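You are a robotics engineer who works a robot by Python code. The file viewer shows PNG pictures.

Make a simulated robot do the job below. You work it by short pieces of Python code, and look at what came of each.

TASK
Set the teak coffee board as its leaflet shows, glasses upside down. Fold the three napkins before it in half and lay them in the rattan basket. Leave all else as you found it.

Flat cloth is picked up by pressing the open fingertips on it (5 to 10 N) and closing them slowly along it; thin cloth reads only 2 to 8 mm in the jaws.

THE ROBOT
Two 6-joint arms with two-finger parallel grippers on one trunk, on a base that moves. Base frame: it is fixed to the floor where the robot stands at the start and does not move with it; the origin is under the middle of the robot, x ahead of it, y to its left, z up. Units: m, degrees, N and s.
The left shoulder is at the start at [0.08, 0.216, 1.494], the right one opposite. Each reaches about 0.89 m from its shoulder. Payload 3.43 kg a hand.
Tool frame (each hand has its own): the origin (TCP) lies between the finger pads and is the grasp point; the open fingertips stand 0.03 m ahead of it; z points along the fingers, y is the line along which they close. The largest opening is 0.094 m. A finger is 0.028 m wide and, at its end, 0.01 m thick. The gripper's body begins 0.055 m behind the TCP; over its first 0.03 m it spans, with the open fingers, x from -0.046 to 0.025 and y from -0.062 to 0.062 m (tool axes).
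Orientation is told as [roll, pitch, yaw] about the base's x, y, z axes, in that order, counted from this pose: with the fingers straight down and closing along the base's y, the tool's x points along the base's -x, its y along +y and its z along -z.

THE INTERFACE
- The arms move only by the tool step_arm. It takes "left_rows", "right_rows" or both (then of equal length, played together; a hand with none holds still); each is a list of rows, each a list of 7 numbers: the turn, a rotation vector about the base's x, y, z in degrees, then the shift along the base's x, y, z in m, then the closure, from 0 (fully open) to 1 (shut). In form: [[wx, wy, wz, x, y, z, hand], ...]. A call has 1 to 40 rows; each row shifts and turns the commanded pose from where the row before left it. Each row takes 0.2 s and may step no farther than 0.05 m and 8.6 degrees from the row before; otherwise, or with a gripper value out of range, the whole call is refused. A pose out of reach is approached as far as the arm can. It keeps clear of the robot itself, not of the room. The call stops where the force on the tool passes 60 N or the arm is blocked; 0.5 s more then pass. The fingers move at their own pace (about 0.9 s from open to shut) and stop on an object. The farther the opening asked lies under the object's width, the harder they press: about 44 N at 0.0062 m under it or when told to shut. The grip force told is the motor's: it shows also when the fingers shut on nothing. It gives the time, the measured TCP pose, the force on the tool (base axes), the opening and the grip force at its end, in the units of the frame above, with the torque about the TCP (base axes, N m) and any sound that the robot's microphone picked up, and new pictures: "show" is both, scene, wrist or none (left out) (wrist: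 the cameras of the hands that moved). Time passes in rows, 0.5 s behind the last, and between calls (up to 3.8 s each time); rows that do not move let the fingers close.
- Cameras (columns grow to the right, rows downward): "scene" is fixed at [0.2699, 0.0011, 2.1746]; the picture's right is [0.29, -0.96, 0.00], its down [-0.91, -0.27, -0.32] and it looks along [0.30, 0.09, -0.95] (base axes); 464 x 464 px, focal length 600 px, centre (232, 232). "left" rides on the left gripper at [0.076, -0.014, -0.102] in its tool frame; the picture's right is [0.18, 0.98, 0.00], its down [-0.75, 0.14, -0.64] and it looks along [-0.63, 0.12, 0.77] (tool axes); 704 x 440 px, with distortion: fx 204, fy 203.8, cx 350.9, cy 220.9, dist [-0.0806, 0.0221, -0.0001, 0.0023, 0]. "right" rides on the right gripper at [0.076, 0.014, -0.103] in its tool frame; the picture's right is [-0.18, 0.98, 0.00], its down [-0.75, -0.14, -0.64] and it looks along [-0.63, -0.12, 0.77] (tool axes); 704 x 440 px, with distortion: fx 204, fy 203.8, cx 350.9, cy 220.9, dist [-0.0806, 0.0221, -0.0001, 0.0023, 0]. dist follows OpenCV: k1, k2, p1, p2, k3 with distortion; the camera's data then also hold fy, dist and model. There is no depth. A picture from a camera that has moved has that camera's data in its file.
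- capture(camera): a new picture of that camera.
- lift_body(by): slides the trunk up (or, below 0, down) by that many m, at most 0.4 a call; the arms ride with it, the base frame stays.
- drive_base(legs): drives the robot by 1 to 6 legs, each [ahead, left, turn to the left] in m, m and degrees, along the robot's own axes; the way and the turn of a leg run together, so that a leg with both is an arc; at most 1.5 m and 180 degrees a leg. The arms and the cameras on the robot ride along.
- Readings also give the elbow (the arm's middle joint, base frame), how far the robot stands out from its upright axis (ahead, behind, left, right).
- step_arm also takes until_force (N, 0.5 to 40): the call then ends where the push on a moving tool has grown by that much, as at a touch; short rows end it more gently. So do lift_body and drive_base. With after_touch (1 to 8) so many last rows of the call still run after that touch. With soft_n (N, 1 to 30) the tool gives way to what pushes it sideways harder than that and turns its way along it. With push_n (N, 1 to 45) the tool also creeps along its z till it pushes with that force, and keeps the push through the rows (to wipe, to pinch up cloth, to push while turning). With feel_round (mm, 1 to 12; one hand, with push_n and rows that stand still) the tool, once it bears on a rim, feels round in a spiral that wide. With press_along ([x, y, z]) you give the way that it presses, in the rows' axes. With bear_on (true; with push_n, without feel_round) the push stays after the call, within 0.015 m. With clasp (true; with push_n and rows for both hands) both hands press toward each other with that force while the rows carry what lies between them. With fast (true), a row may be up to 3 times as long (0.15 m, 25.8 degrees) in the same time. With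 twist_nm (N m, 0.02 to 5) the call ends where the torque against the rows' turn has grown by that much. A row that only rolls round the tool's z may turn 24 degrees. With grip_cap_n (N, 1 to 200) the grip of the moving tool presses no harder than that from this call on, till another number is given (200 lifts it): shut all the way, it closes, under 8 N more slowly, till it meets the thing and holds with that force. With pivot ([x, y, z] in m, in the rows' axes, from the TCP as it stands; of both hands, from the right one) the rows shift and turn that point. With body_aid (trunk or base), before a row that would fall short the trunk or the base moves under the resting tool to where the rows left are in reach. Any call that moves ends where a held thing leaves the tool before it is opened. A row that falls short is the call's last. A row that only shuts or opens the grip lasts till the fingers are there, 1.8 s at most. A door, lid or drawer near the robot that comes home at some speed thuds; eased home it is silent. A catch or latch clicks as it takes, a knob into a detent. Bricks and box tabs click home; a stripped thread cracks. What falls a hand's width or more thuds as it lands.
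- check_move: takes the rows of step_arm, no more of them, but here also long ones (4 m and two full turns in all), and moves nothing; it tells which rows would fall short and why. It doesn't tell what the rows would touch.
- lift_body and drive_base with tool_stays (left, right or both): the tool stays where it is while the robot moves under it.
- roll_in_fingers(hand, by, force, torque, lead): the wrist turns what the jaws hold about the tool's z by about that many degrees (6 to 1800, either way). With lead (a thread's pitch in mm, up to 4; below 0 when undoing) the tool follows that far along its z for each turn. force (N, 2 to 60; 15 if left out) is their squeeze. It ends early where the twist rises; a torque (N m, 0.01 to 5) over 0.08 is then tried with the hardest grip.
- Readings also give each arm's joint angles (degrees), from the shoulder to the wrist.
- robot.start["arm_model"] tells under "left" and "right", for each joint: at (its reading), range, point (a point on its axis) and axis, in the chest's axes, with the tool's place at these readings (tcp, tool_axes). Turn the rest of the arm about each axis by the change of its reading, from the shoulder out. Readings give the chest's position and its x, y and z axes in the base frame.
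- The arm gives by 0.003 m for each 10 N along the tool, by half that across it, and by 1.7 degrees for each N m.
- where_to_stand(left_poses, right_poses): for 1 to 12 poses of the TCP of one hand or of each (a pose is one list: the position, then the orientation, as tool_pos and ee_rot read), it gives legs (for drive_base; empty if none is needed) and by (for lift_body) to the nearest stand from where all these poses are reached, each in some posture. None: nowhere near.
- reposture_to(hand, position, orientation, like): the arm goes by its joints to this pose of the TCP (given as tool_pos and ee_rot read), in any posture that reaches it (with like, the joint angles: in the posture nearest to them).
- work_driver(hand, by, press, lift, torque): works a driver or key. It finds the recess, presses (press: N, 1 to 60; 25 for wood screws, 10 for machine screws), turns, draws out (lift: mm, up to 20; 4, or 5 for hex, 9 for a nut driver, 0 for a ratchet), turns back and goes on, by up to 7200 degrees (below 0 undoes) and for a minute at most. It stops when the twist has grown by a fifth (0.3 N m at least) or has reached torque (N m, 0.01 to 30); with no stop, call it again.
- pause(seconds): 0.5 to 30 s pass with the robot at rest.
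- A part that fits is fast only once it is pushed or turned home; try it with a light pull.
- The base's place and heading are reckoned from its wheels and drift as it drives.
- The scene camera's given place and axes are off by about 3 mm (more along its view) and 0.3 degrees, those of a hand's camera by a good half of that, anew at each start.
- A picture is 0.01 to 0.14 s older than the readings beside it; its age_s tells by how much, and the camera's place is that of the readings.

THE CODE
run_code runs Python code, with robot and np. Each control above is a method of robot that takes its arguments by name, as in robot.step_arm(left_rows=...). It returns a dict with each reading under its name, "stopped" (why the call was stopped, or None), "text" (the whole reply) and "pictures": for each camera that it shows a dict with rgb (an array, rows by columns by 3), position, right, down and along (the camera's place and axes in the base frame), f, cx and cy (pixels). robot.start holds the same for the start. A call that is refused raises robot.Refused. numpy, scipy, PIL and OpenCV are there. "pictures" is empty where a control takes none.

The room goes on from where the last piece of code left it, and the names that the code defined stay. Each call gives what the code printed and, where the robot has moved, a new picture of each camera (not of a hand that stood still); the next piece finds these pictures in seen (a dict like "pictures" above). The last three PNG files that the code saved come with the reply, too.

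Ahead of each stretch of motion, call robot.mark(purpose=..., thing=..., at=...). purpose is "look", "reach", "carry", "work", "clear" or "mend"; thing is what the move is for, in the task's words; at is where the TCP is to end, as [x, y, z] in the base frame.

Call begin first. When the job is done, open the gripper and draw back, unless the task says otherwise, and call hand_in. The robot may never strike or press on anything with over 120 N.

Request:
begin()

```text
The code runs in /workdir/runs/start0.
time_s: 0.0
left_tool_pos: [0.5541, 0.2183, 1.0683]
left_ee_rot: [0.0, 0.0, 0.0]
left_wrist_force: [0.0, 0.0, 0.0]
left_moment: [0.0, 0.0, 0.0]
left_width: 0.0941
left_gripper_force: 0.1
left_joint angles: [0.3, 22.1, 0.0, 93.1, 0.0, -115.2, -0.3]
left_elbow: [0.251, 0.217, 1.172]
right_tool_pos: [0.4873, -0.2164, 1.0223]
right_ee_rot: [0.0, 0.0, 0.1]
right_wrist_force: [0.0, 0.0, 0.0]
right_moment: [0.0, 0.0, 0.0]
right_width: 0.0941
right_gripper_force: 0.1
right_joint angles: [0.1, 9.9, 0.0, 102.1, 0.0, -112.0, -0.2]
right_elbow: [0.179, -0.216, 1.143]
trunk travel left (down, up): [-0.825, 0.015]
robot x, y, heading: [-0.0011, 0.0013, 0.1]
stands out: [0.6, 0.33, 0.3, 0.3]
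chest position: [0.0004, 0.0, 1.4935]
chest axes: [[1.0, 0.0, -0.0002], [0.0, 1.0, 0.0], [0.0002, 0.0, 1.0]]
at 0 s; pictures: scene, right, left
```

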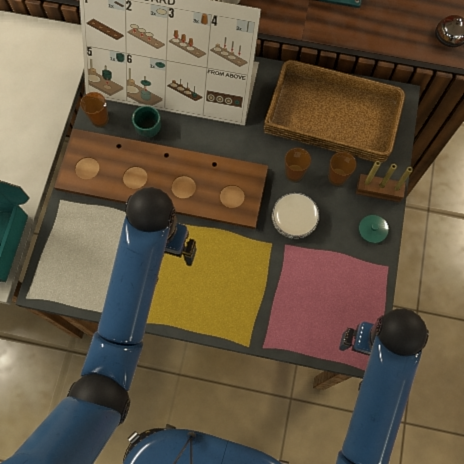

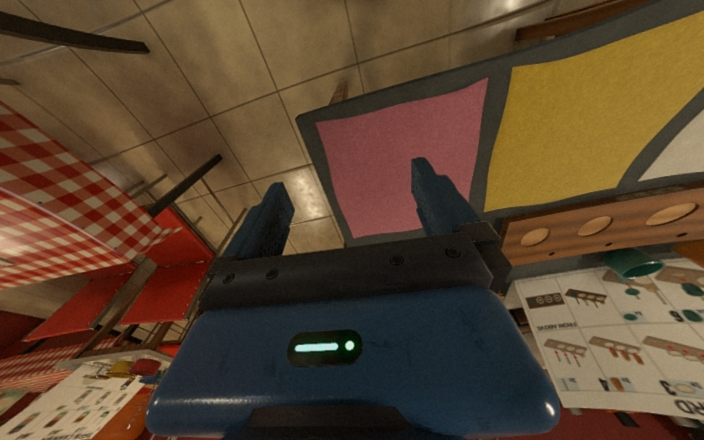

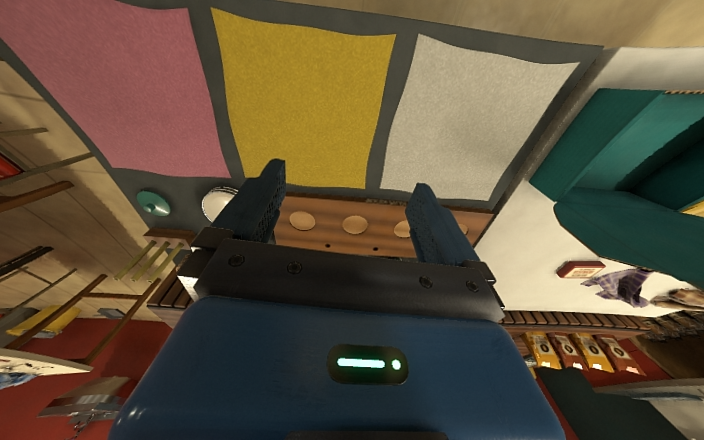

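```python
from PIL import Image
import cv2, json
st=robot.start
print(st.keys())
for k,p in st['pictures'].items():
    print(k,{a:(b if a!='rgb' else b.shape) for a,b in p.items()})
print(st['arm_model'])
sc=st['pictures']['scene']['rgb']
def crop(img,x0,y0,x1,y1,s,name,rot=0):
    im=Image.fromarray(img[y0:y1,x0:x1]).resize((int((x1-x0)*s),int((y1-y0)*s)),Image.LANCZOS)
    if rot: im=im.rotate(rot,expand=True)
    im.save(name)
crop(sc,70,0,270,140,6,'a.png')
crop(sc,0,0,464,464,2.6,'b.png')
crop(st['pictures']['right']['rgb'],490,230,704,440,5,'c.png',180)
```

```text
dict_keys(['stopped', 'text', 'time_s', 'left_tool_pos', 'left_ee_rot', 'left_wrist_force', 'left_moment', 'left_width', 'left_gripper_force', 'left_joint angles', 'left_elbow', 'right_tool_pos', 'right_ee_rot', 'right_wrist_force', 'right_moment', 'right_width', 'right_gripper_force', 'right_joint angles', 'right_elbow', 'trunk travel left (down, up)', 'robot x, y, heading', 'stands out', 'chest position', 'chest axes', 'pictures', 'arm_model'])
scene {'position': array([2.6990e-01, 1.1000e-03, 2.1746e+00]), 'right': array([ 0.2863, -0.9581,  0.    ]), 'down': array([-0.9091, -0.2716, -0.3159]), 'along': array([ 0.3027,  0.0905, -0.9488]), 'f': 599.8, 'cx': 232.0, 'cy': 232.0, 'age_s': 0.036, 'rgb': (464, 464, 3)}
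right {'position': array([ 0.4118, -0.2023,  1.1245]), 'right': array([ 0.1831,  0.9831, -0.    ]), 'down': array([ 0.7533, -0.1403,  0.6425]), 'along': array([ 0.6316, -0.1176, -0.7663]), 'f': 204.0, 'cx': 350.9, 'cy': 220.9, 'fy': 203.8, 'dist': array([-0.0806,  0.0221, -0.0001,  0.0023,  0.    ]), 'model': 'radial', 'age_s': 0.032, 'rgb': (440, 704, 3)}
left {'position': array([0.4786, 0.204 , 1.1696]), 'right': array([-0.1842,  0.9829, -0.0011]), 'down': array([0.7527, 0.1417, 0.6429]), 'along': array([ 0.6321,  0.1176, -0.7659]), 'f': 204.0, 'cx': 350.9, 'cy': 220.9, 'fy': 203.8, 'dist': array([-0.0806,  0.0221, -0.0001,  0.0023,  0.    ]), 'model': 'radial', 'age_s': 0.038, 'rgb': (440, 704, 3)}
{'left': {'at': [0.33, 22.1, 0.0, 93.12, 0.02, -115.19, -0.32], 'range': [[-107.0, 107.0], [-66.0, 124.0], [0.0, 0.0], [2.0, 147.0], [-164.0, 164.0], [-115.0, 115.0], [-172.0, 172.0]], 'point': [[0.0796, 0.2156, 0.1021], [0.0796, 0.2156, 0.0002], [0.1206, 0.2159, -0.1005], [0.2504, 0.2166, -0.3216], [0.3581, 0.2172, -0.3118], [0.5534, 0.2183, -0.2197], [0.5534, 0.2183, -0.2897]], 'axis': [[-0.0002, 0.0, 1.0], [0.0057, -1.0, 0.0], [0.0, 0.0, 0.0], [0.0057, -1.0, 0.0], [-0.9046, -0.0052, -0.4263], [0.0056, -1.0, 0.0004], [-0.0007, 0.0004, 1.0]], 'slides': [False, False, False, False, False, False, False], 'tcp': [0.5535, 0.2183, -0.4247], 'tool_axes': [[-1.0, 0.0, -0.0007], [0.0, 1.0, -0.0004], [0.0007, -0.0004, -1.0]]}, 'right': {'at': [0.12, 9.9, 0.0, 102.1, 0.02, -112.02, -0.17], 'range': [[-107.0, 107.0], [-66.0, 124.0], [0.0, 0.0], [2.0, 147.0], [-164.0, 164.0], [-115.0, 115.0], [-172.0, 172.0]], 'point': [[0.0796, -0.2156, 0.1021], [0.0796, -0.2156, 0.0002], [0.0984, -0.2157, -0.1069], [0.1785, -0.2158, -0.3504], [0.2866, -0.2161, -0.3466], [0.4868, -0.2165, -0.2657], [0.4868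, -0.2165, -0.3357]], 'axis': [[0.0002, 0.0, -1.0], [-0.0022, -1.0, 0.0], [0.0, 0.0, 0.0], [-0.0022, -1.0, 0.0], [0.9271, -0.002, 0.3749], [-0.002, -1.0, -0.0004], [-0.0001, 0.0004, -1.0]], 'slides': [False, False, False, False, False, False, False], 'tcp': [0.4868, -0.2164, -0.4707], 'tool_axes': [[-1.0, -0.0009, 0.0001], [-0.0009, 1.0, 0.0004], [-0.0001, 0.0004, -1.0]]}}
at 0 s; pictures: a.png, b.png, c.png
```

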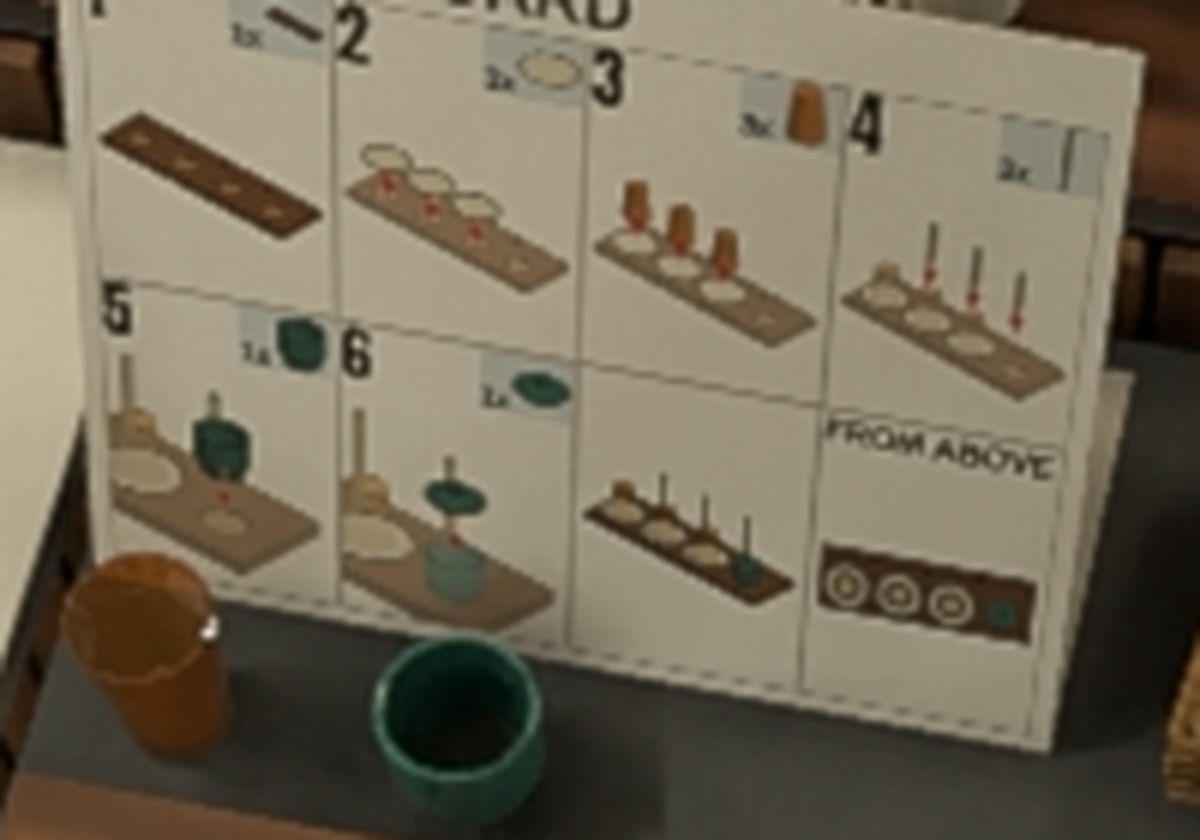

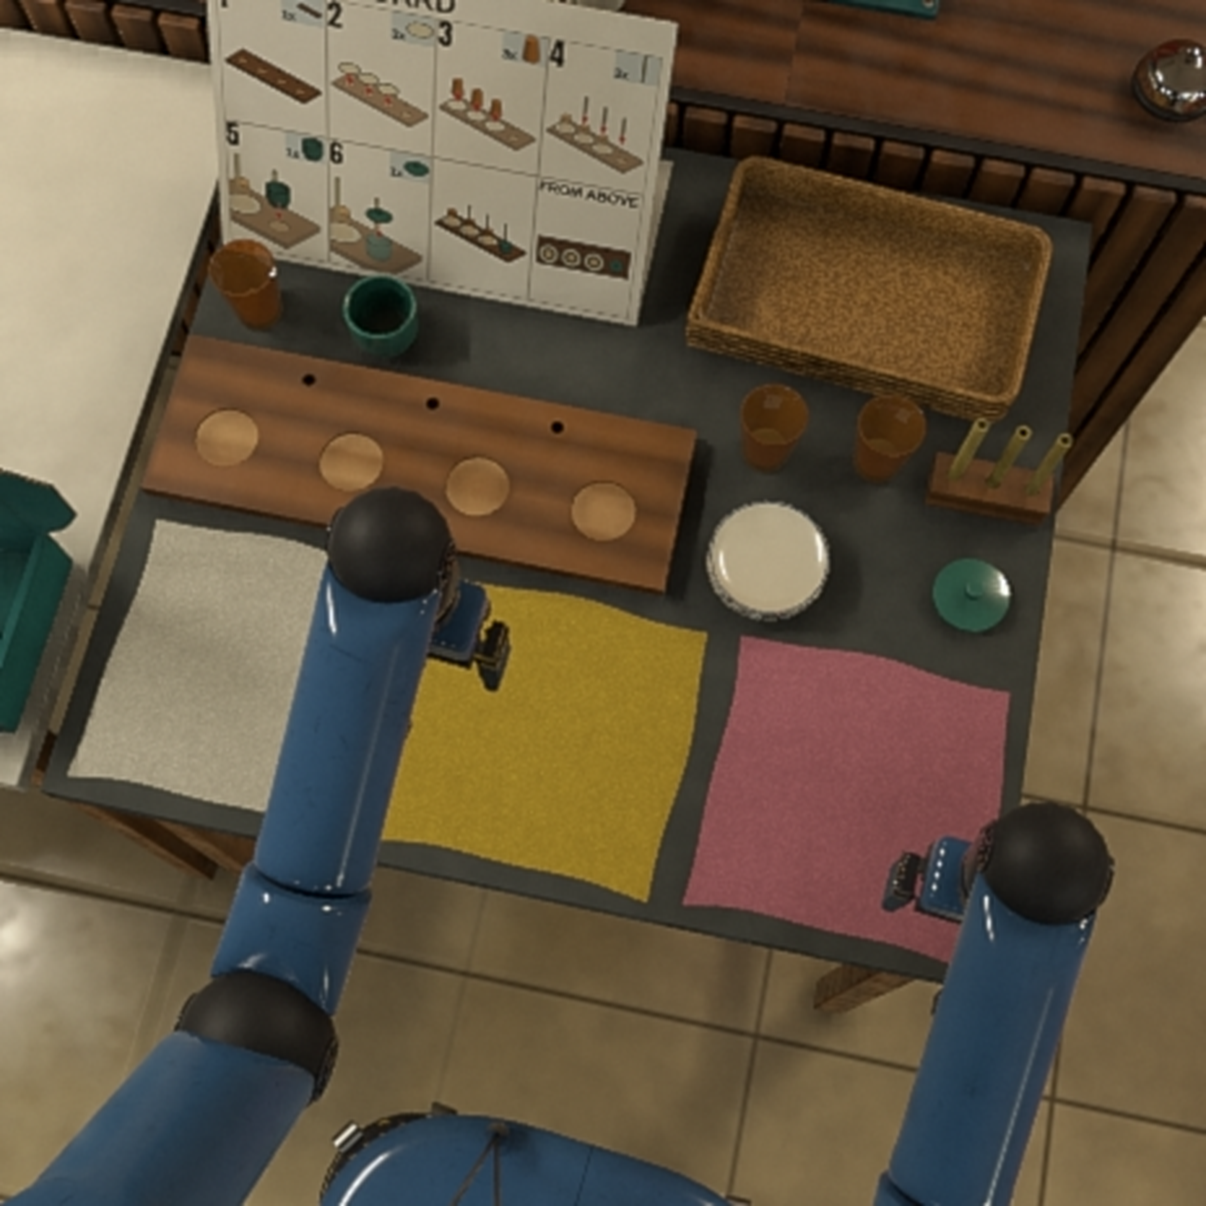

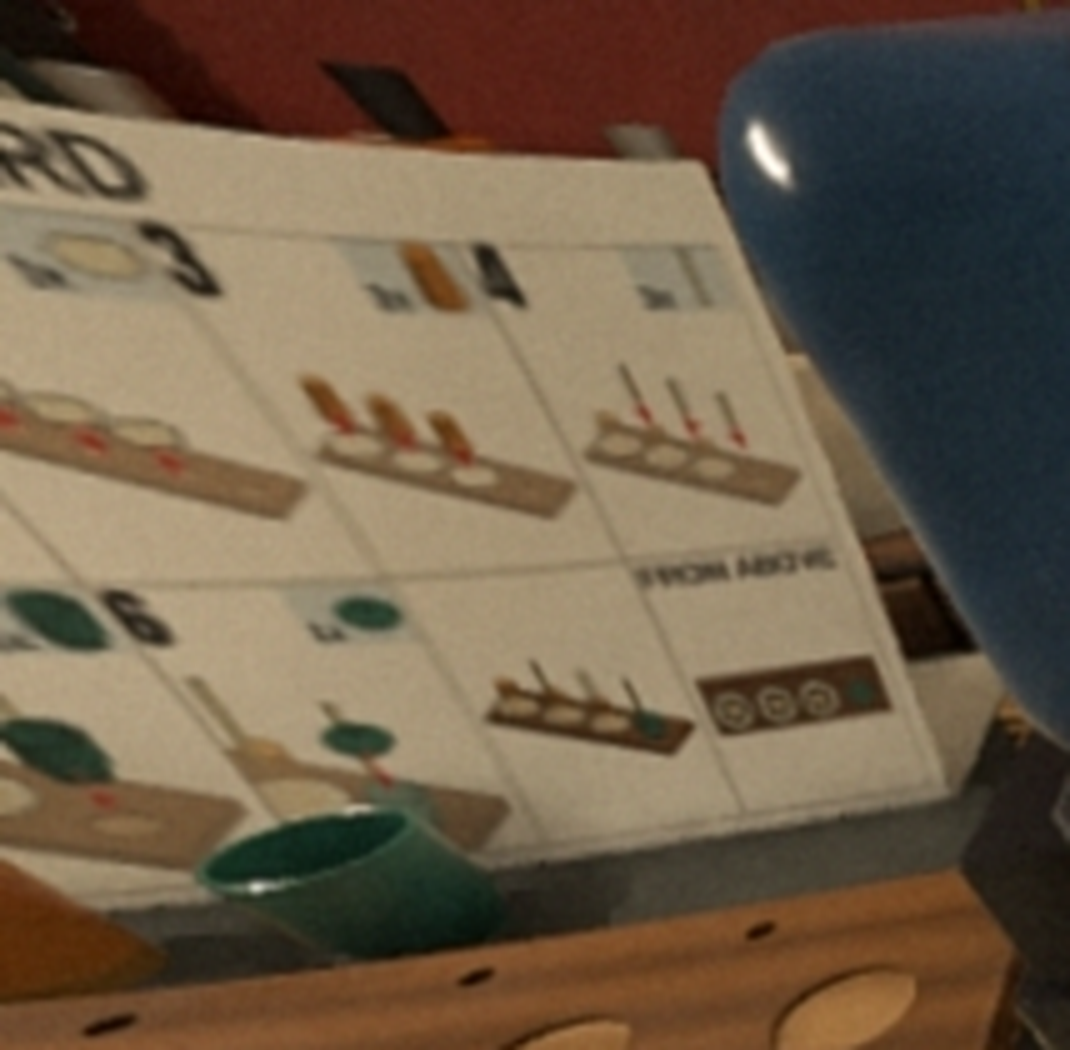

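```python
def avg(cam,n=8):
    ims=[];p=None
    for i in range(n):
        r=robot.capture(camera=cam); p=r['pictures'][cam]; ims.append(p['rgb'].astype(float))
    q=dict(p); q['rgb']=np.clip(np.mean(ims,0),0,255).astype(np.uint8); return q
S0=avg('scene',10);L0=avg('left',6);R0=avg('right',6)
def ray(p,u,v):
    if 'dist' in p:
        K=np.array([[p['f'],0,p['cx']],[0,p['fy'],p['cy']],[0,0,1]])
        x,y=cv2.undistortPointsIter(np.array([[[u,v]]],float),K,np.array(p['dist']),None,None,(3,100,1e-9))[0,0]
    else: x,y=(u-p['cx'])/p['f'],(v-p['cy'])/p['f']
    d=x*np.array(p['right'])+y*np.array(p['down'])+np.array(p['along']); return np.array(p['position']),d/np.linalg.norm(d)
def onz(p,u,v,z):
    o,d=ray(p,u,v); return o+d*(z-o[2])/d[2]
def proj(p,P):
    P=np.atleast_2d(np.array(P,float))-p['position']
    x=P@p['right']/(P@p['along']);y=P@p['down']/(P@p['along'])
    if 'dist' in p:
        k1,k2,p1,p2,k3=p['dist'];r2=x*x+y*y;f=1+k1*r2+k2*r2*r2+k3*r2**3
        x,y=x*f+2*p1*x*y+p2*(r2+2*x*x),y*f+p1*(r2+2*y*y)+2*p2*x*y
        return np.stack([x*p['f']+p['cx'],y*p['fy']+p['cy']],1)
    return np.stack([x*p['f']+p['cx'],y*p['f']+p['cy']],1)
def tri(obs):
    A=np.zeros((3,3));b=np.zeros(3);rs=[]
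    for p,u,v in obs:
        o,d=ray(p,u,v);M=np.eye(3)-np.outer(d,d);A+=M;b+=M@o;rs.append((o,M))
    P=np.linalg.solve(A,b);return P,[round(float(np.linalg.norm(M@(P-o))),4) for o,M in rs]
from PIL import ImageDraw
def zoom(p,x0,y0,x1,y1,s,name,pts=None,gain=1.0,step=10,lines=None):
    img=np.clip(255*(p['rgb']/255.)**(1/gain),0,255).astype(np.uint8)
    im=Image.fromarray(img[y0:y1,x0:x1]).resize((int((x1-x0)*s),int((y1-y0)*s)),Image.BICUBIC)
    d=ImageDraw.Draw(im)
    T=lambda u,v:((u-x0+.5)*s,(v-y0+.5)*s)
    for u in range((x0//step+1)*step,x1,step):
        a=T(u,y0)[0];d.line([(a,0),(a,8)],fill=(255,255,0));d.text((a+2,8),str(u),fill=(255,255,0))
    for v in range((y0//step+1)*step,y1,step):
        a=T(x0,v)[1];d.line([(0,a),(8,a)],fill=(255,255,0));d.text((10,a-5),str(v),fill=(255,255,0))
    if pts is not None:
        for u,v in pts:
            a,b=T(u,v);d.ellipse([a-1.5,b-1.5,a+1.5,b+1.5],fill=(255,0,0))
    im.save(name);return im
zoom(S0,260,135,420,255,8,'a.png',gain=1.4)
zoom(S0,45,80,205,215,8,'b.png',gain=1.4)
zoom(L0,100,165,260,300,8,'c.png',gain=1.4)
print(S0['position'],L0['position'],R0['position'])
```

```text
[2.6990e-01 1.1000e-03 2.1746e+00] [0.4786 0.204  1.1696] [ 0.4118 -0.2023  1.1245]
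at 0 s; pictures: a.png, b.png, c.png
```

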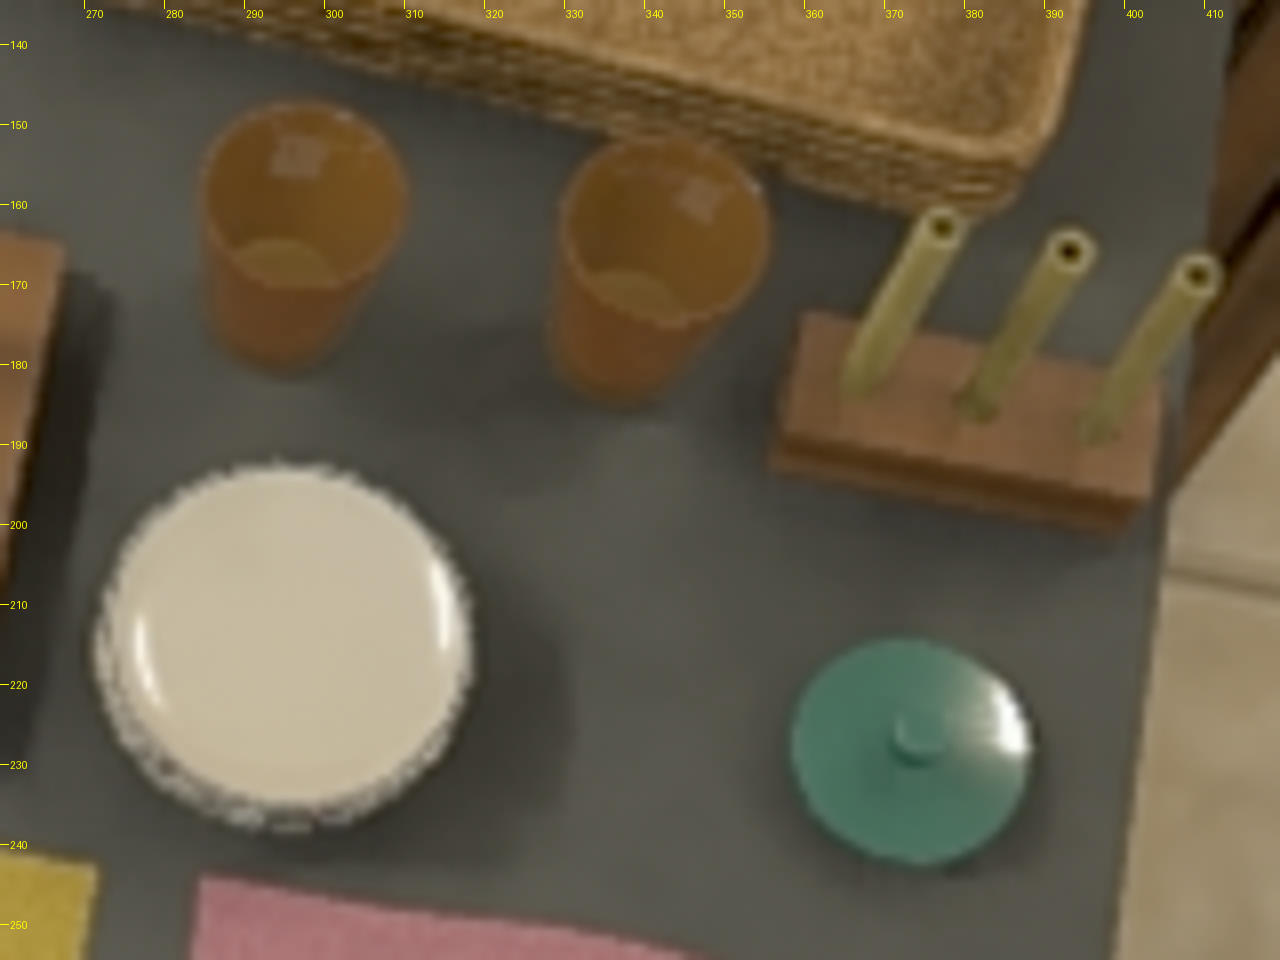

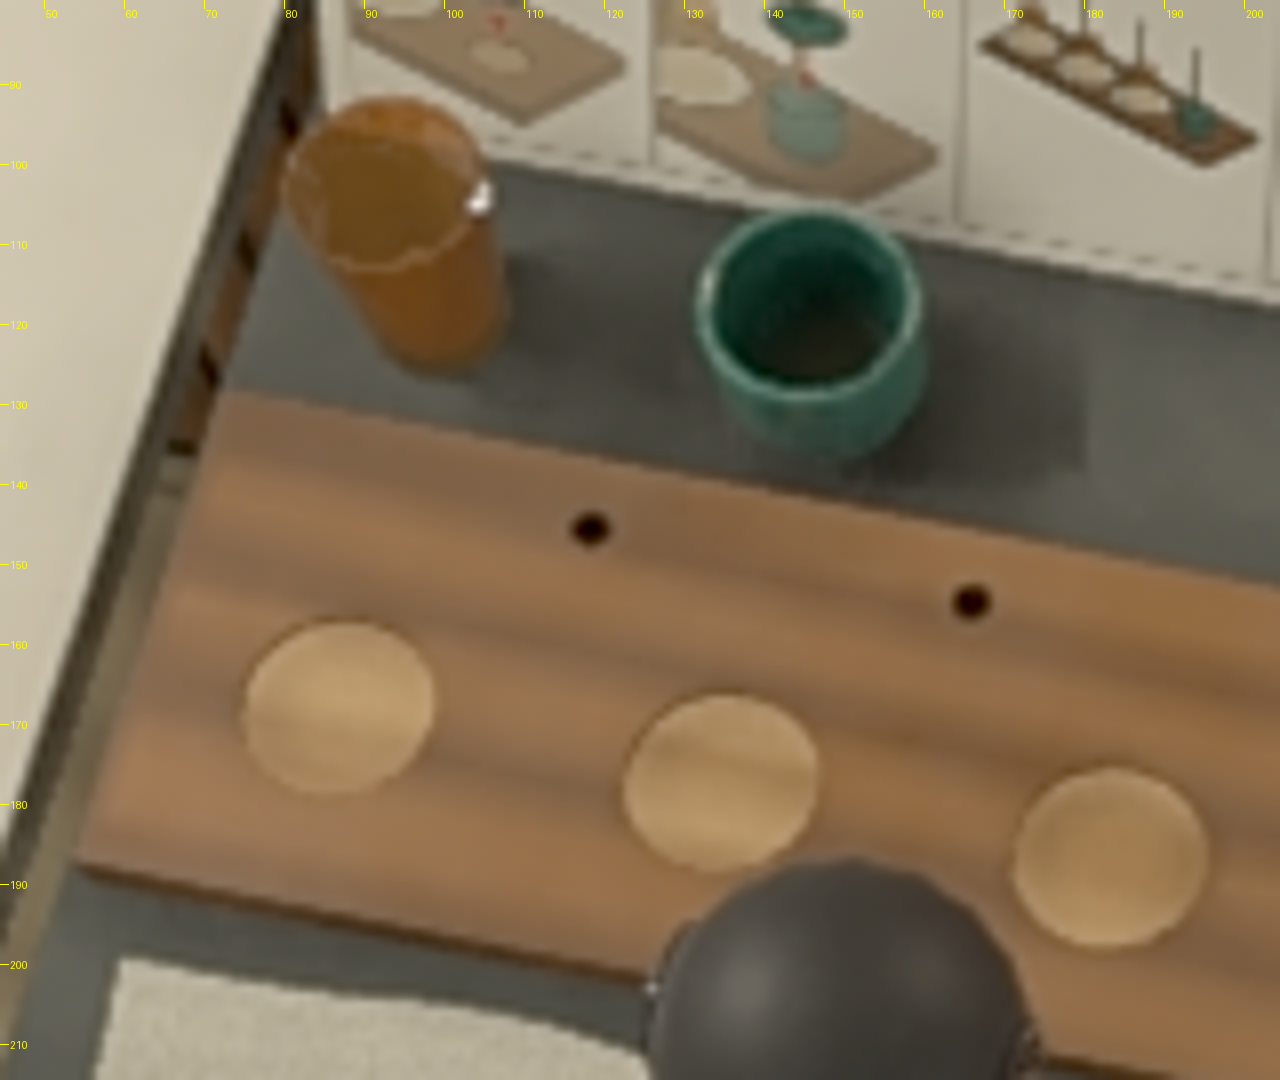

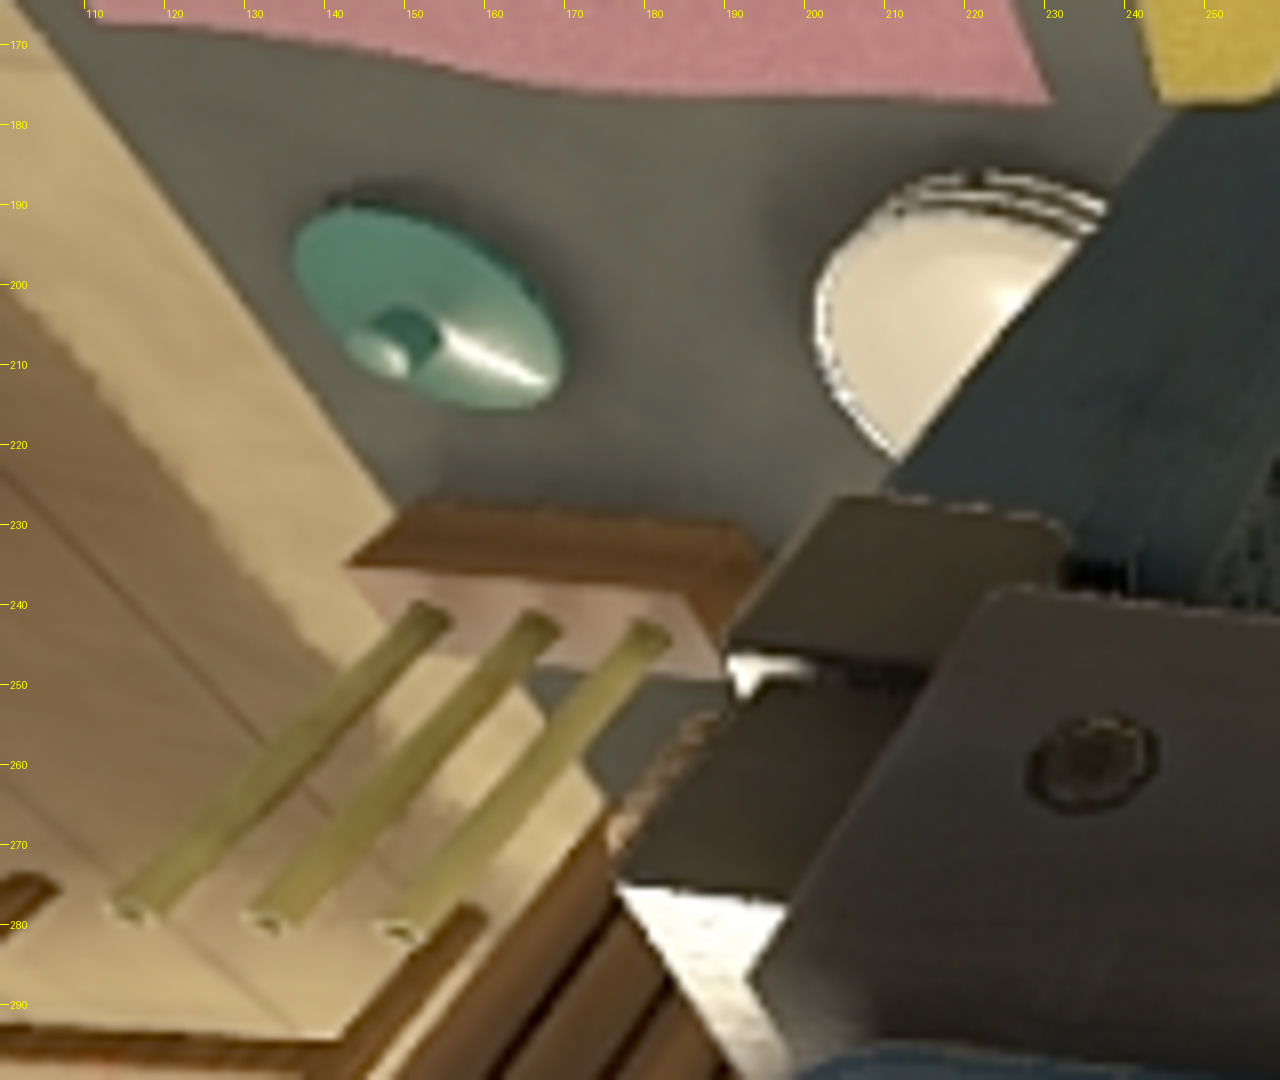

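```python
zoom(R0,290,0,704,300,3.4,'a.png',gain=1.4,step=20)
zoom(L0,180,0,620,270,3.2,'b.png',gain=1.4,step=20)
zoom(S0,10,120,420,385,3.4,'c.png',gain=1.4,step=20)
```

```text
at 0 s; pictures: a.png, b.png, c.png
```

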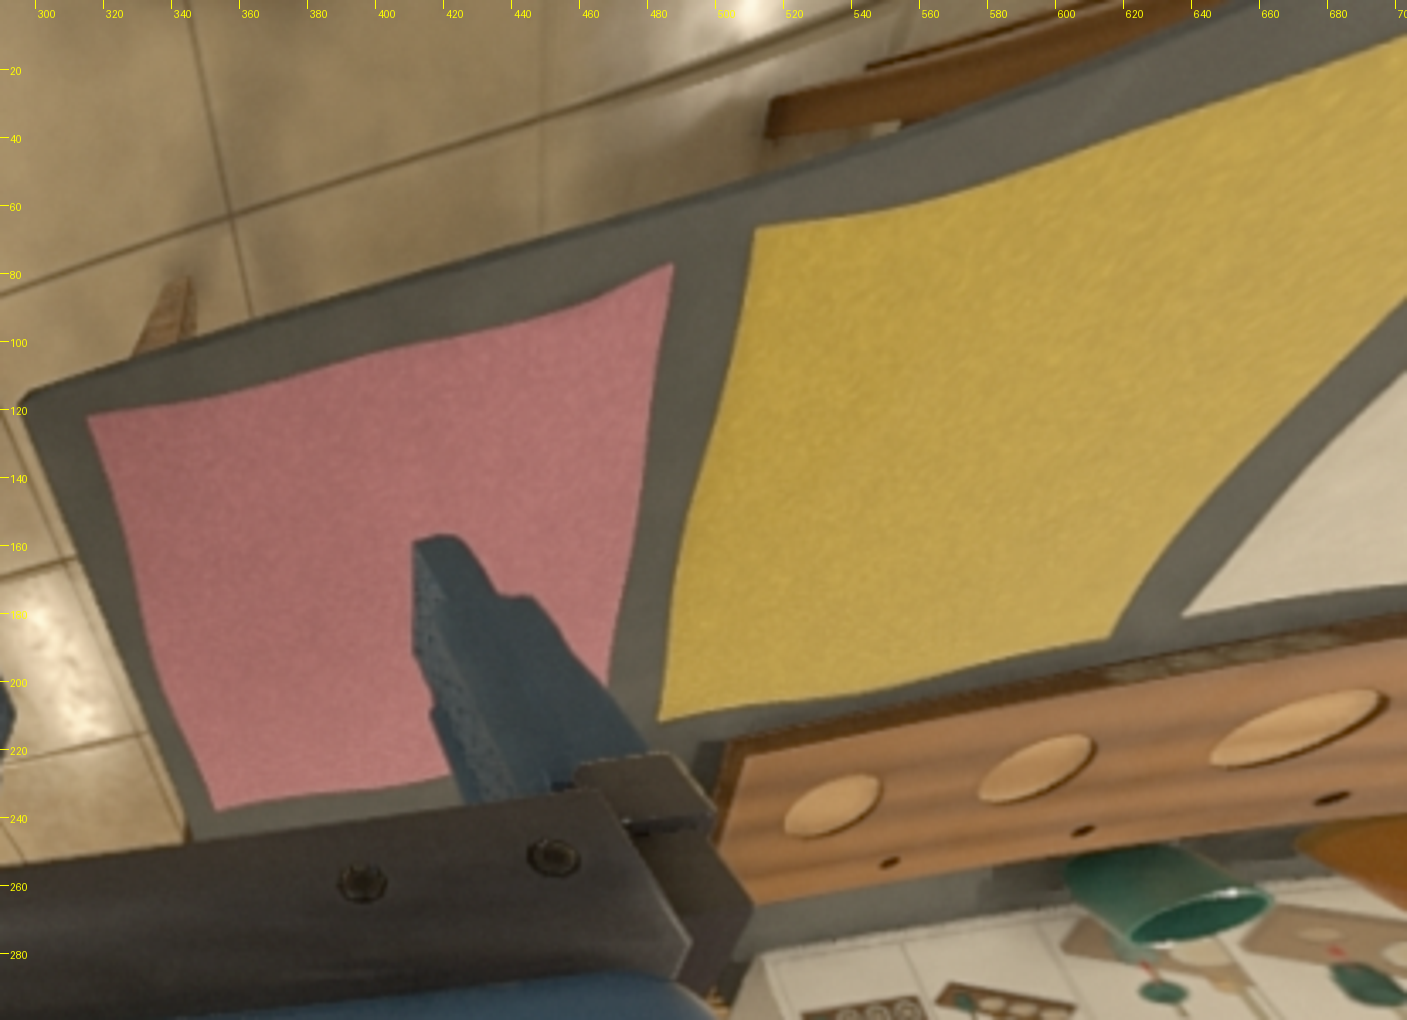

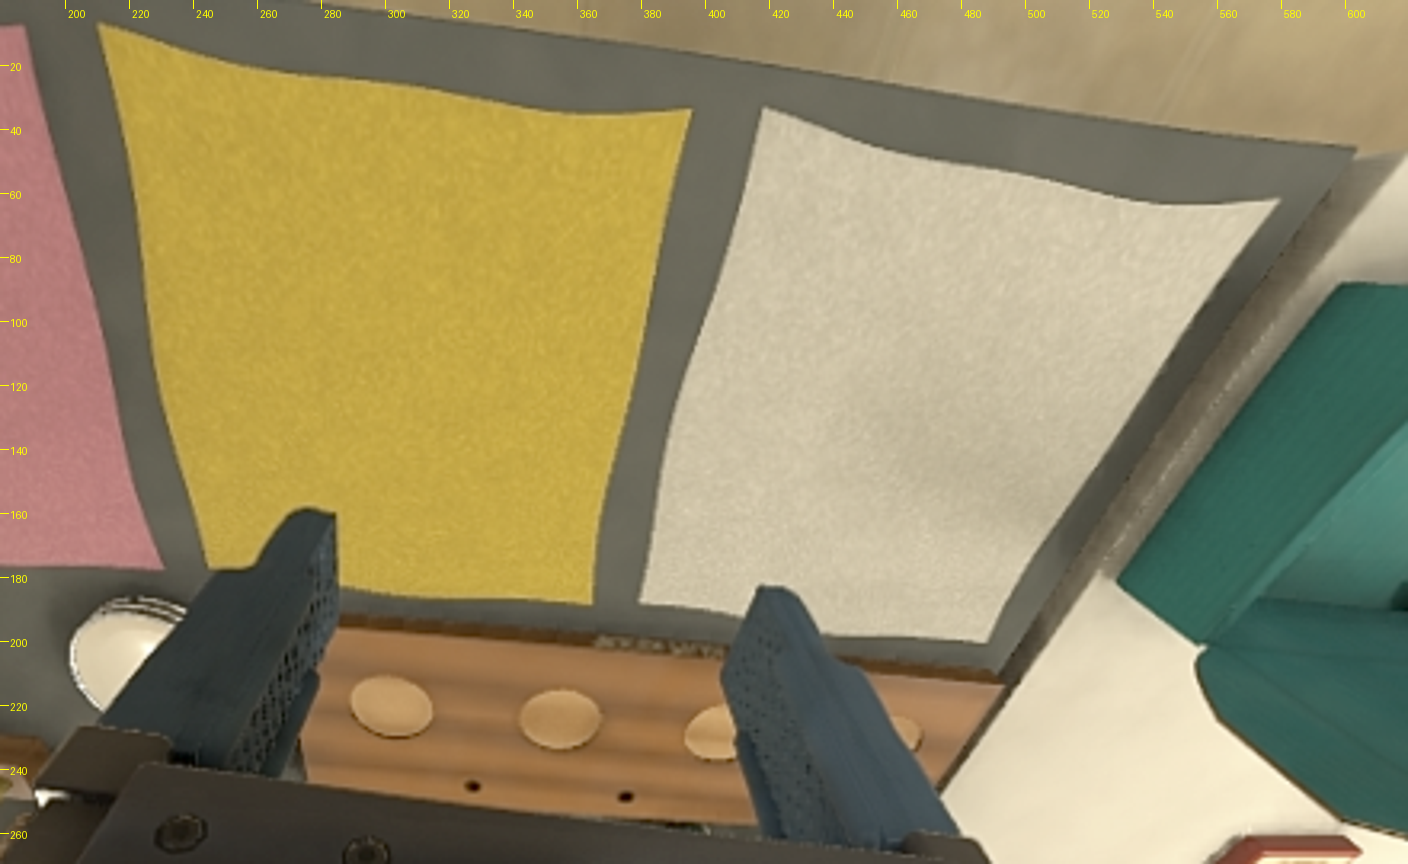

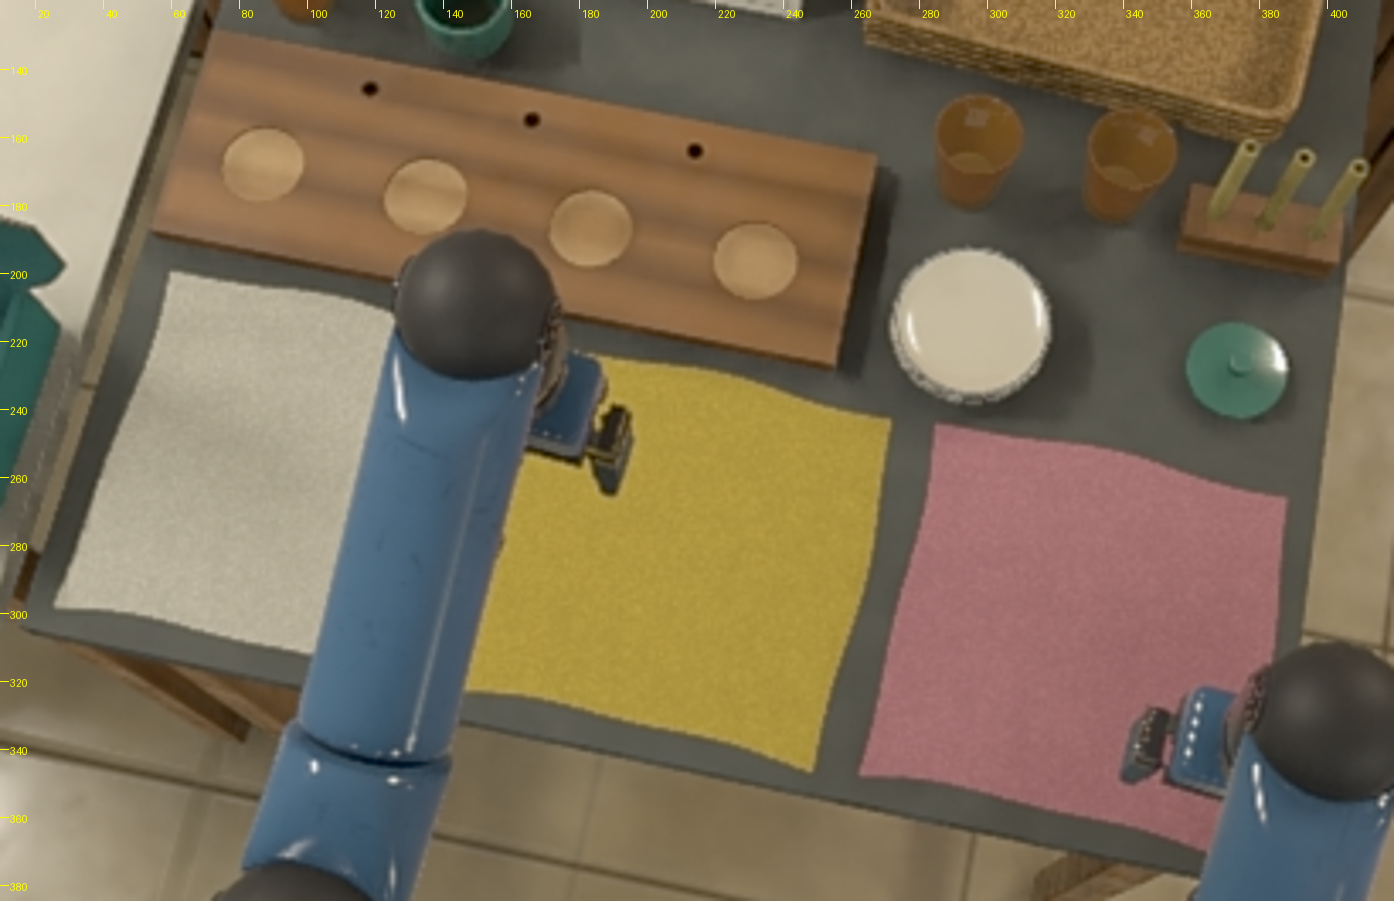

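```python
np.set_printoptions(precision=4,suppress=True,linewidth=150)
Rz=lambda a,b:(R0,290+a/3.4-.5,b/3.4-.5)
Lz=lambda a,b:(L0,180+a/3.2-.5,b/3.2-.5)
Sz=lambda a,b:(S0,10+a/3.4-.5,120+b/3.4-.5)
Sa=lambda a,b:(S0,260+a/8-.5,135+b/8-.5)
Sb=lambda a,b:(S0,45+a/8-.5,80+b/8-.5)
Lc=lambda a,b:(L0,100+a/8-.5,165+b/8-.5)
pts={
'pink_nl':[Rz(673,262),Lz(24,25),Sz(860,775)],
'pink_fl':[Lz(165,570),Sz(935,423)],
'pink_fr':[Rz(216,810),Sz(1287,497),Lc(95,24)],
'yel_nr':[Rz(755,228),Lz(98,22),Sz(814,772)],
'yel_fr':[Rz(658,722),Lz(207,569),Sz(891,419)],
'yel_fl':[Rz(1110,638),Lz(592,604)],
'wh_fr':[Rz(1180,617),Lz(639,602)],
'wh_fl':[Lz(987,643),Sz(170,270)],
'wh_nl':[Lz(1281,198),Sz(53,608)],
'h3':[Rz(889,862),Lz(473,786),Sz(695,151)],
'h2':[Rz(1083,831),Lz(626,797),Sz(532,120)],
'h1':[Rz(1332,798),Sz(370,89)],
'r4':[Rz(833,806),Lz(391,707),Sz(755,260)],
'r3':[Rz(1037,768),Lz(560,719),Sz(591,228)],
'r2':[Rz(1298,728),Sz(425,196)],
's1':[Sa(942,227),Lc(400,932)],
's2':[Sa(1070,251),Lc(268,922)],
's3':[Sa(1197,275),Lc(132,912)],
's1b':[Sa(862,380),Lc(648,635)],
's2b':[Sa(978,405),Lc(538,627)],
's3b':[Sa(1098,427),Lc(428,617)],
'knob':[Sa(922,730),Lc(378,352)],
'lid':[Sa(912,750),Lc(428,305)],
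'bowl':[Sb(808,302),Rz(1198,915)],
'blk_nr':[Sa(1148,500),Lc(345,565)],
'blk_nl':[Sa(778,432),Lc(682,594)],
}
for k,o in pts.items(): print(k,*tri(o), 'hands only', tri([x for x in o if x[0] is not S0])[0] if len([x for x in o if x[0] is not S0])>1 else '')
```

```text
pink_nl [ 0.4637 -0.0186  0.7954] [0.0033, 0.0031, 0.0055] hands only [ 0.4634 -0.0222  0.7953]
pink_fl [0.7104 0.0019 0.8102] [0.0021, 0.0021] hands only 
pink_fr [ 0.7317 -0.2521  0.8005] [0.0053, 0.0061, 0.0023] hands only [ 0.7331 -0.2573  0.7977]
yel_nr [0.4571 0.0116 0.7946] [0.003, 0.0032, 0.0054] hands only [0.4567 0.008  0.7947]
yel_fr [0.7107 0.0265 0.796 ] [0.0037, 0.0045, 0.0071] hands only [0.7103 0.0222 0.7961]
yel_fl [0.6932 0.2731 0.7954] [0.0002, 0.0002] hands only [0.6932 0.2731 0.7954]
wh_fr [0.6871 0.3039 0.793 ] [0.0003, 0.0003] hands only [0.6871 0.3039 0.793 ]
wh_fl [0.6768 0.5714 0.7793] [0.0017, 0.0017] hands only 
wh_nl [0.4149 0.5537 0.782 ] [0.0016, 0.0016] hands only 
h3 [0.8644 0.2194 0.8106] [0.0018, 0.0048, 0.0062] hands only [0.8623 0.2148 0.8125]
h2 [0.8553 0.3431 0.8096] [0.0009, 0.0047, 0.0054] hands only [0.8524 0.3375 0.8126]
h1 [0.8464 0.4716 0.8062] [0.0021, 0.0021] hands only 
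r4 [0.7935 0.1523 0.8109] [0.0021, 0.005, 0.0064] hands only [0.7914 0.1478 0.8126]
r3 [0.784  0.2746 0.809 ] [0.0009, 0.0051, 0.0052] hands only [0.78   0.2689 0.8127]
r2 [0.7755 0.4041 0.8059] [0.0008, 0.0008] hands only 
s1 [ 0.9097 -0.1494  0.9453] [0.0032, 0.0032] hands only 
s2 [ 0.913  -0.1851  0.945 ] [0.0029, 0.0029] hands only 
s3 [ 0.9161 -0.2206  0.9448] [0.0029, 0.0029] hands only 
s1b [ 0.9093 -0.15    0.8375] [0.0033, 0.0033] hands only 
s2b [ 0.9111 -0.1848  0.8386] [0.0028, 0.0028] hands only 
s3b [ 0.9146 -0.2209  0.8379] [0.0029, 0.0029] hands only 
knob [ 0.8065 -0.191   0.8342] [0.0027, 0.0027] hands only 
lid [ 0.8072 -0.1929  0.8127] [0.0036, 0.0036] hands only 
bowl [0.9241 0.4221 0.8409] [0.0007, 0.0007] hands only 
blk_nr [ 0.8969 -0.2401  0.8359] [0.0025, 0.0025] hands only 
blk_nl [ 0.8842 -0.1292  0.84  ] [0.0033, 0.0033] hands only
at 0 s; pictures: none, as the robot has not moved
```

```python
zoom(S0,0,280,464,464,3,'a.png',gain=1.5,step=20)
zoom(R0,300,0,704,130,3.5,'b.png',gain=1.6,step=20)
print('leg r',onz(S0,316,386,0),onz(R0,343,82,0),'leg l',onz(S0,81,336,0),onz(R0,516,35,0))
print('table corners',onz(S0,16,304,.794),onz(L0,603,45,.794),onz(R0,295,117,.794),onz(S0,420,86,.794))
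print('basket',[onz(S0,u,v,.84) for u,v in [(285,60),(405,87),(390,156),(264,125)]])
print('leaflet',[onz(S0,u,v,.794) for u,v in [(245,124),(88,97)]])
for L,R in [([[0.92,0.55,0.85,0,0,0],[0.78,0.27,0.83,0,0,0]],[[0.915,-0.2,0.92,0,0,0],[0.8,0,0.83,0,0,0]]),(None,[[1.05,-0.05,0.85,0,0,0]]),(None,[[0.92,-0.05,0.85,0,0,0]]),([[0.92,0.41,0.83,0,0,0]],None)]:
    kw={}
    if L: kw['left_poses']=L
    if R: kw['right_poses']=R
    print(robot.where_to_stand(**kw))
```

```text
leg r [ 0.5009 -0.2384  0.    ] [ 0.4967 -0.2568  0.    ] leg l [0.4281 0.6178 0.    ] [0.4537 0.4989 0.    ]
table corners [0.3965 0.5649 0.794 ] [0.3965 0.5557 0.794 ] [ 0.4673 -0.2987  0.794 ] [ 1.2417 -0.2264  0.794 ]
basket [array([1.1854, 0.1313, 0.84  ]), array([ 1.1955, -0.1828,  0.84  ]), array([ 0.9944, -0.1861,  0.84  ]), array([0.9879, 0.1325, 0.84  ])]
leaflet [array([1.0014, 0.1847, 0.794 ]), array([0.9598, 0.6014, 0.794 ])]
{'stopped': None, 'text': 'legs: [[0.3, 0.15, 0.0]]\nby: -0.2', 'legs': [[0.3, 0.15, 0.0]], 'by': -0.2, 'pictures': {}}
{'stopped': None, 'text': 'legs: [[0.3, 0.075, 0.0], [0.0, 0.0, 15.0]]\nby: -0.3', 'legs': [[0.3, 0.075, 0.0], [0.0, 0.0, 15.0]], 'by': -0.3, 'pictures': {}}
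{'stopped': None, 'text': 'legs: [[0.3, 0.075, 0.0], [0.0, 0.0, 15.0]]\nby: -0.2', 'legs': [[0.3, 0.075, 0.0], [0.0, 0.0, 15.0]], 'by': -0.2, 'pictures': {}}
{'stopped': None, 'text': 'legs: [[0.225, 0.15, 0.0], [0.0, 0.0, -15.0]]\nby: -0.3', 'legs': [[0.225, 0.15, 0.0], [0.0, 0.0, -15.0]], 'by': -0.3, 'pictures': {}}
at 0 s; pictures: scene, a.png, b.png
```

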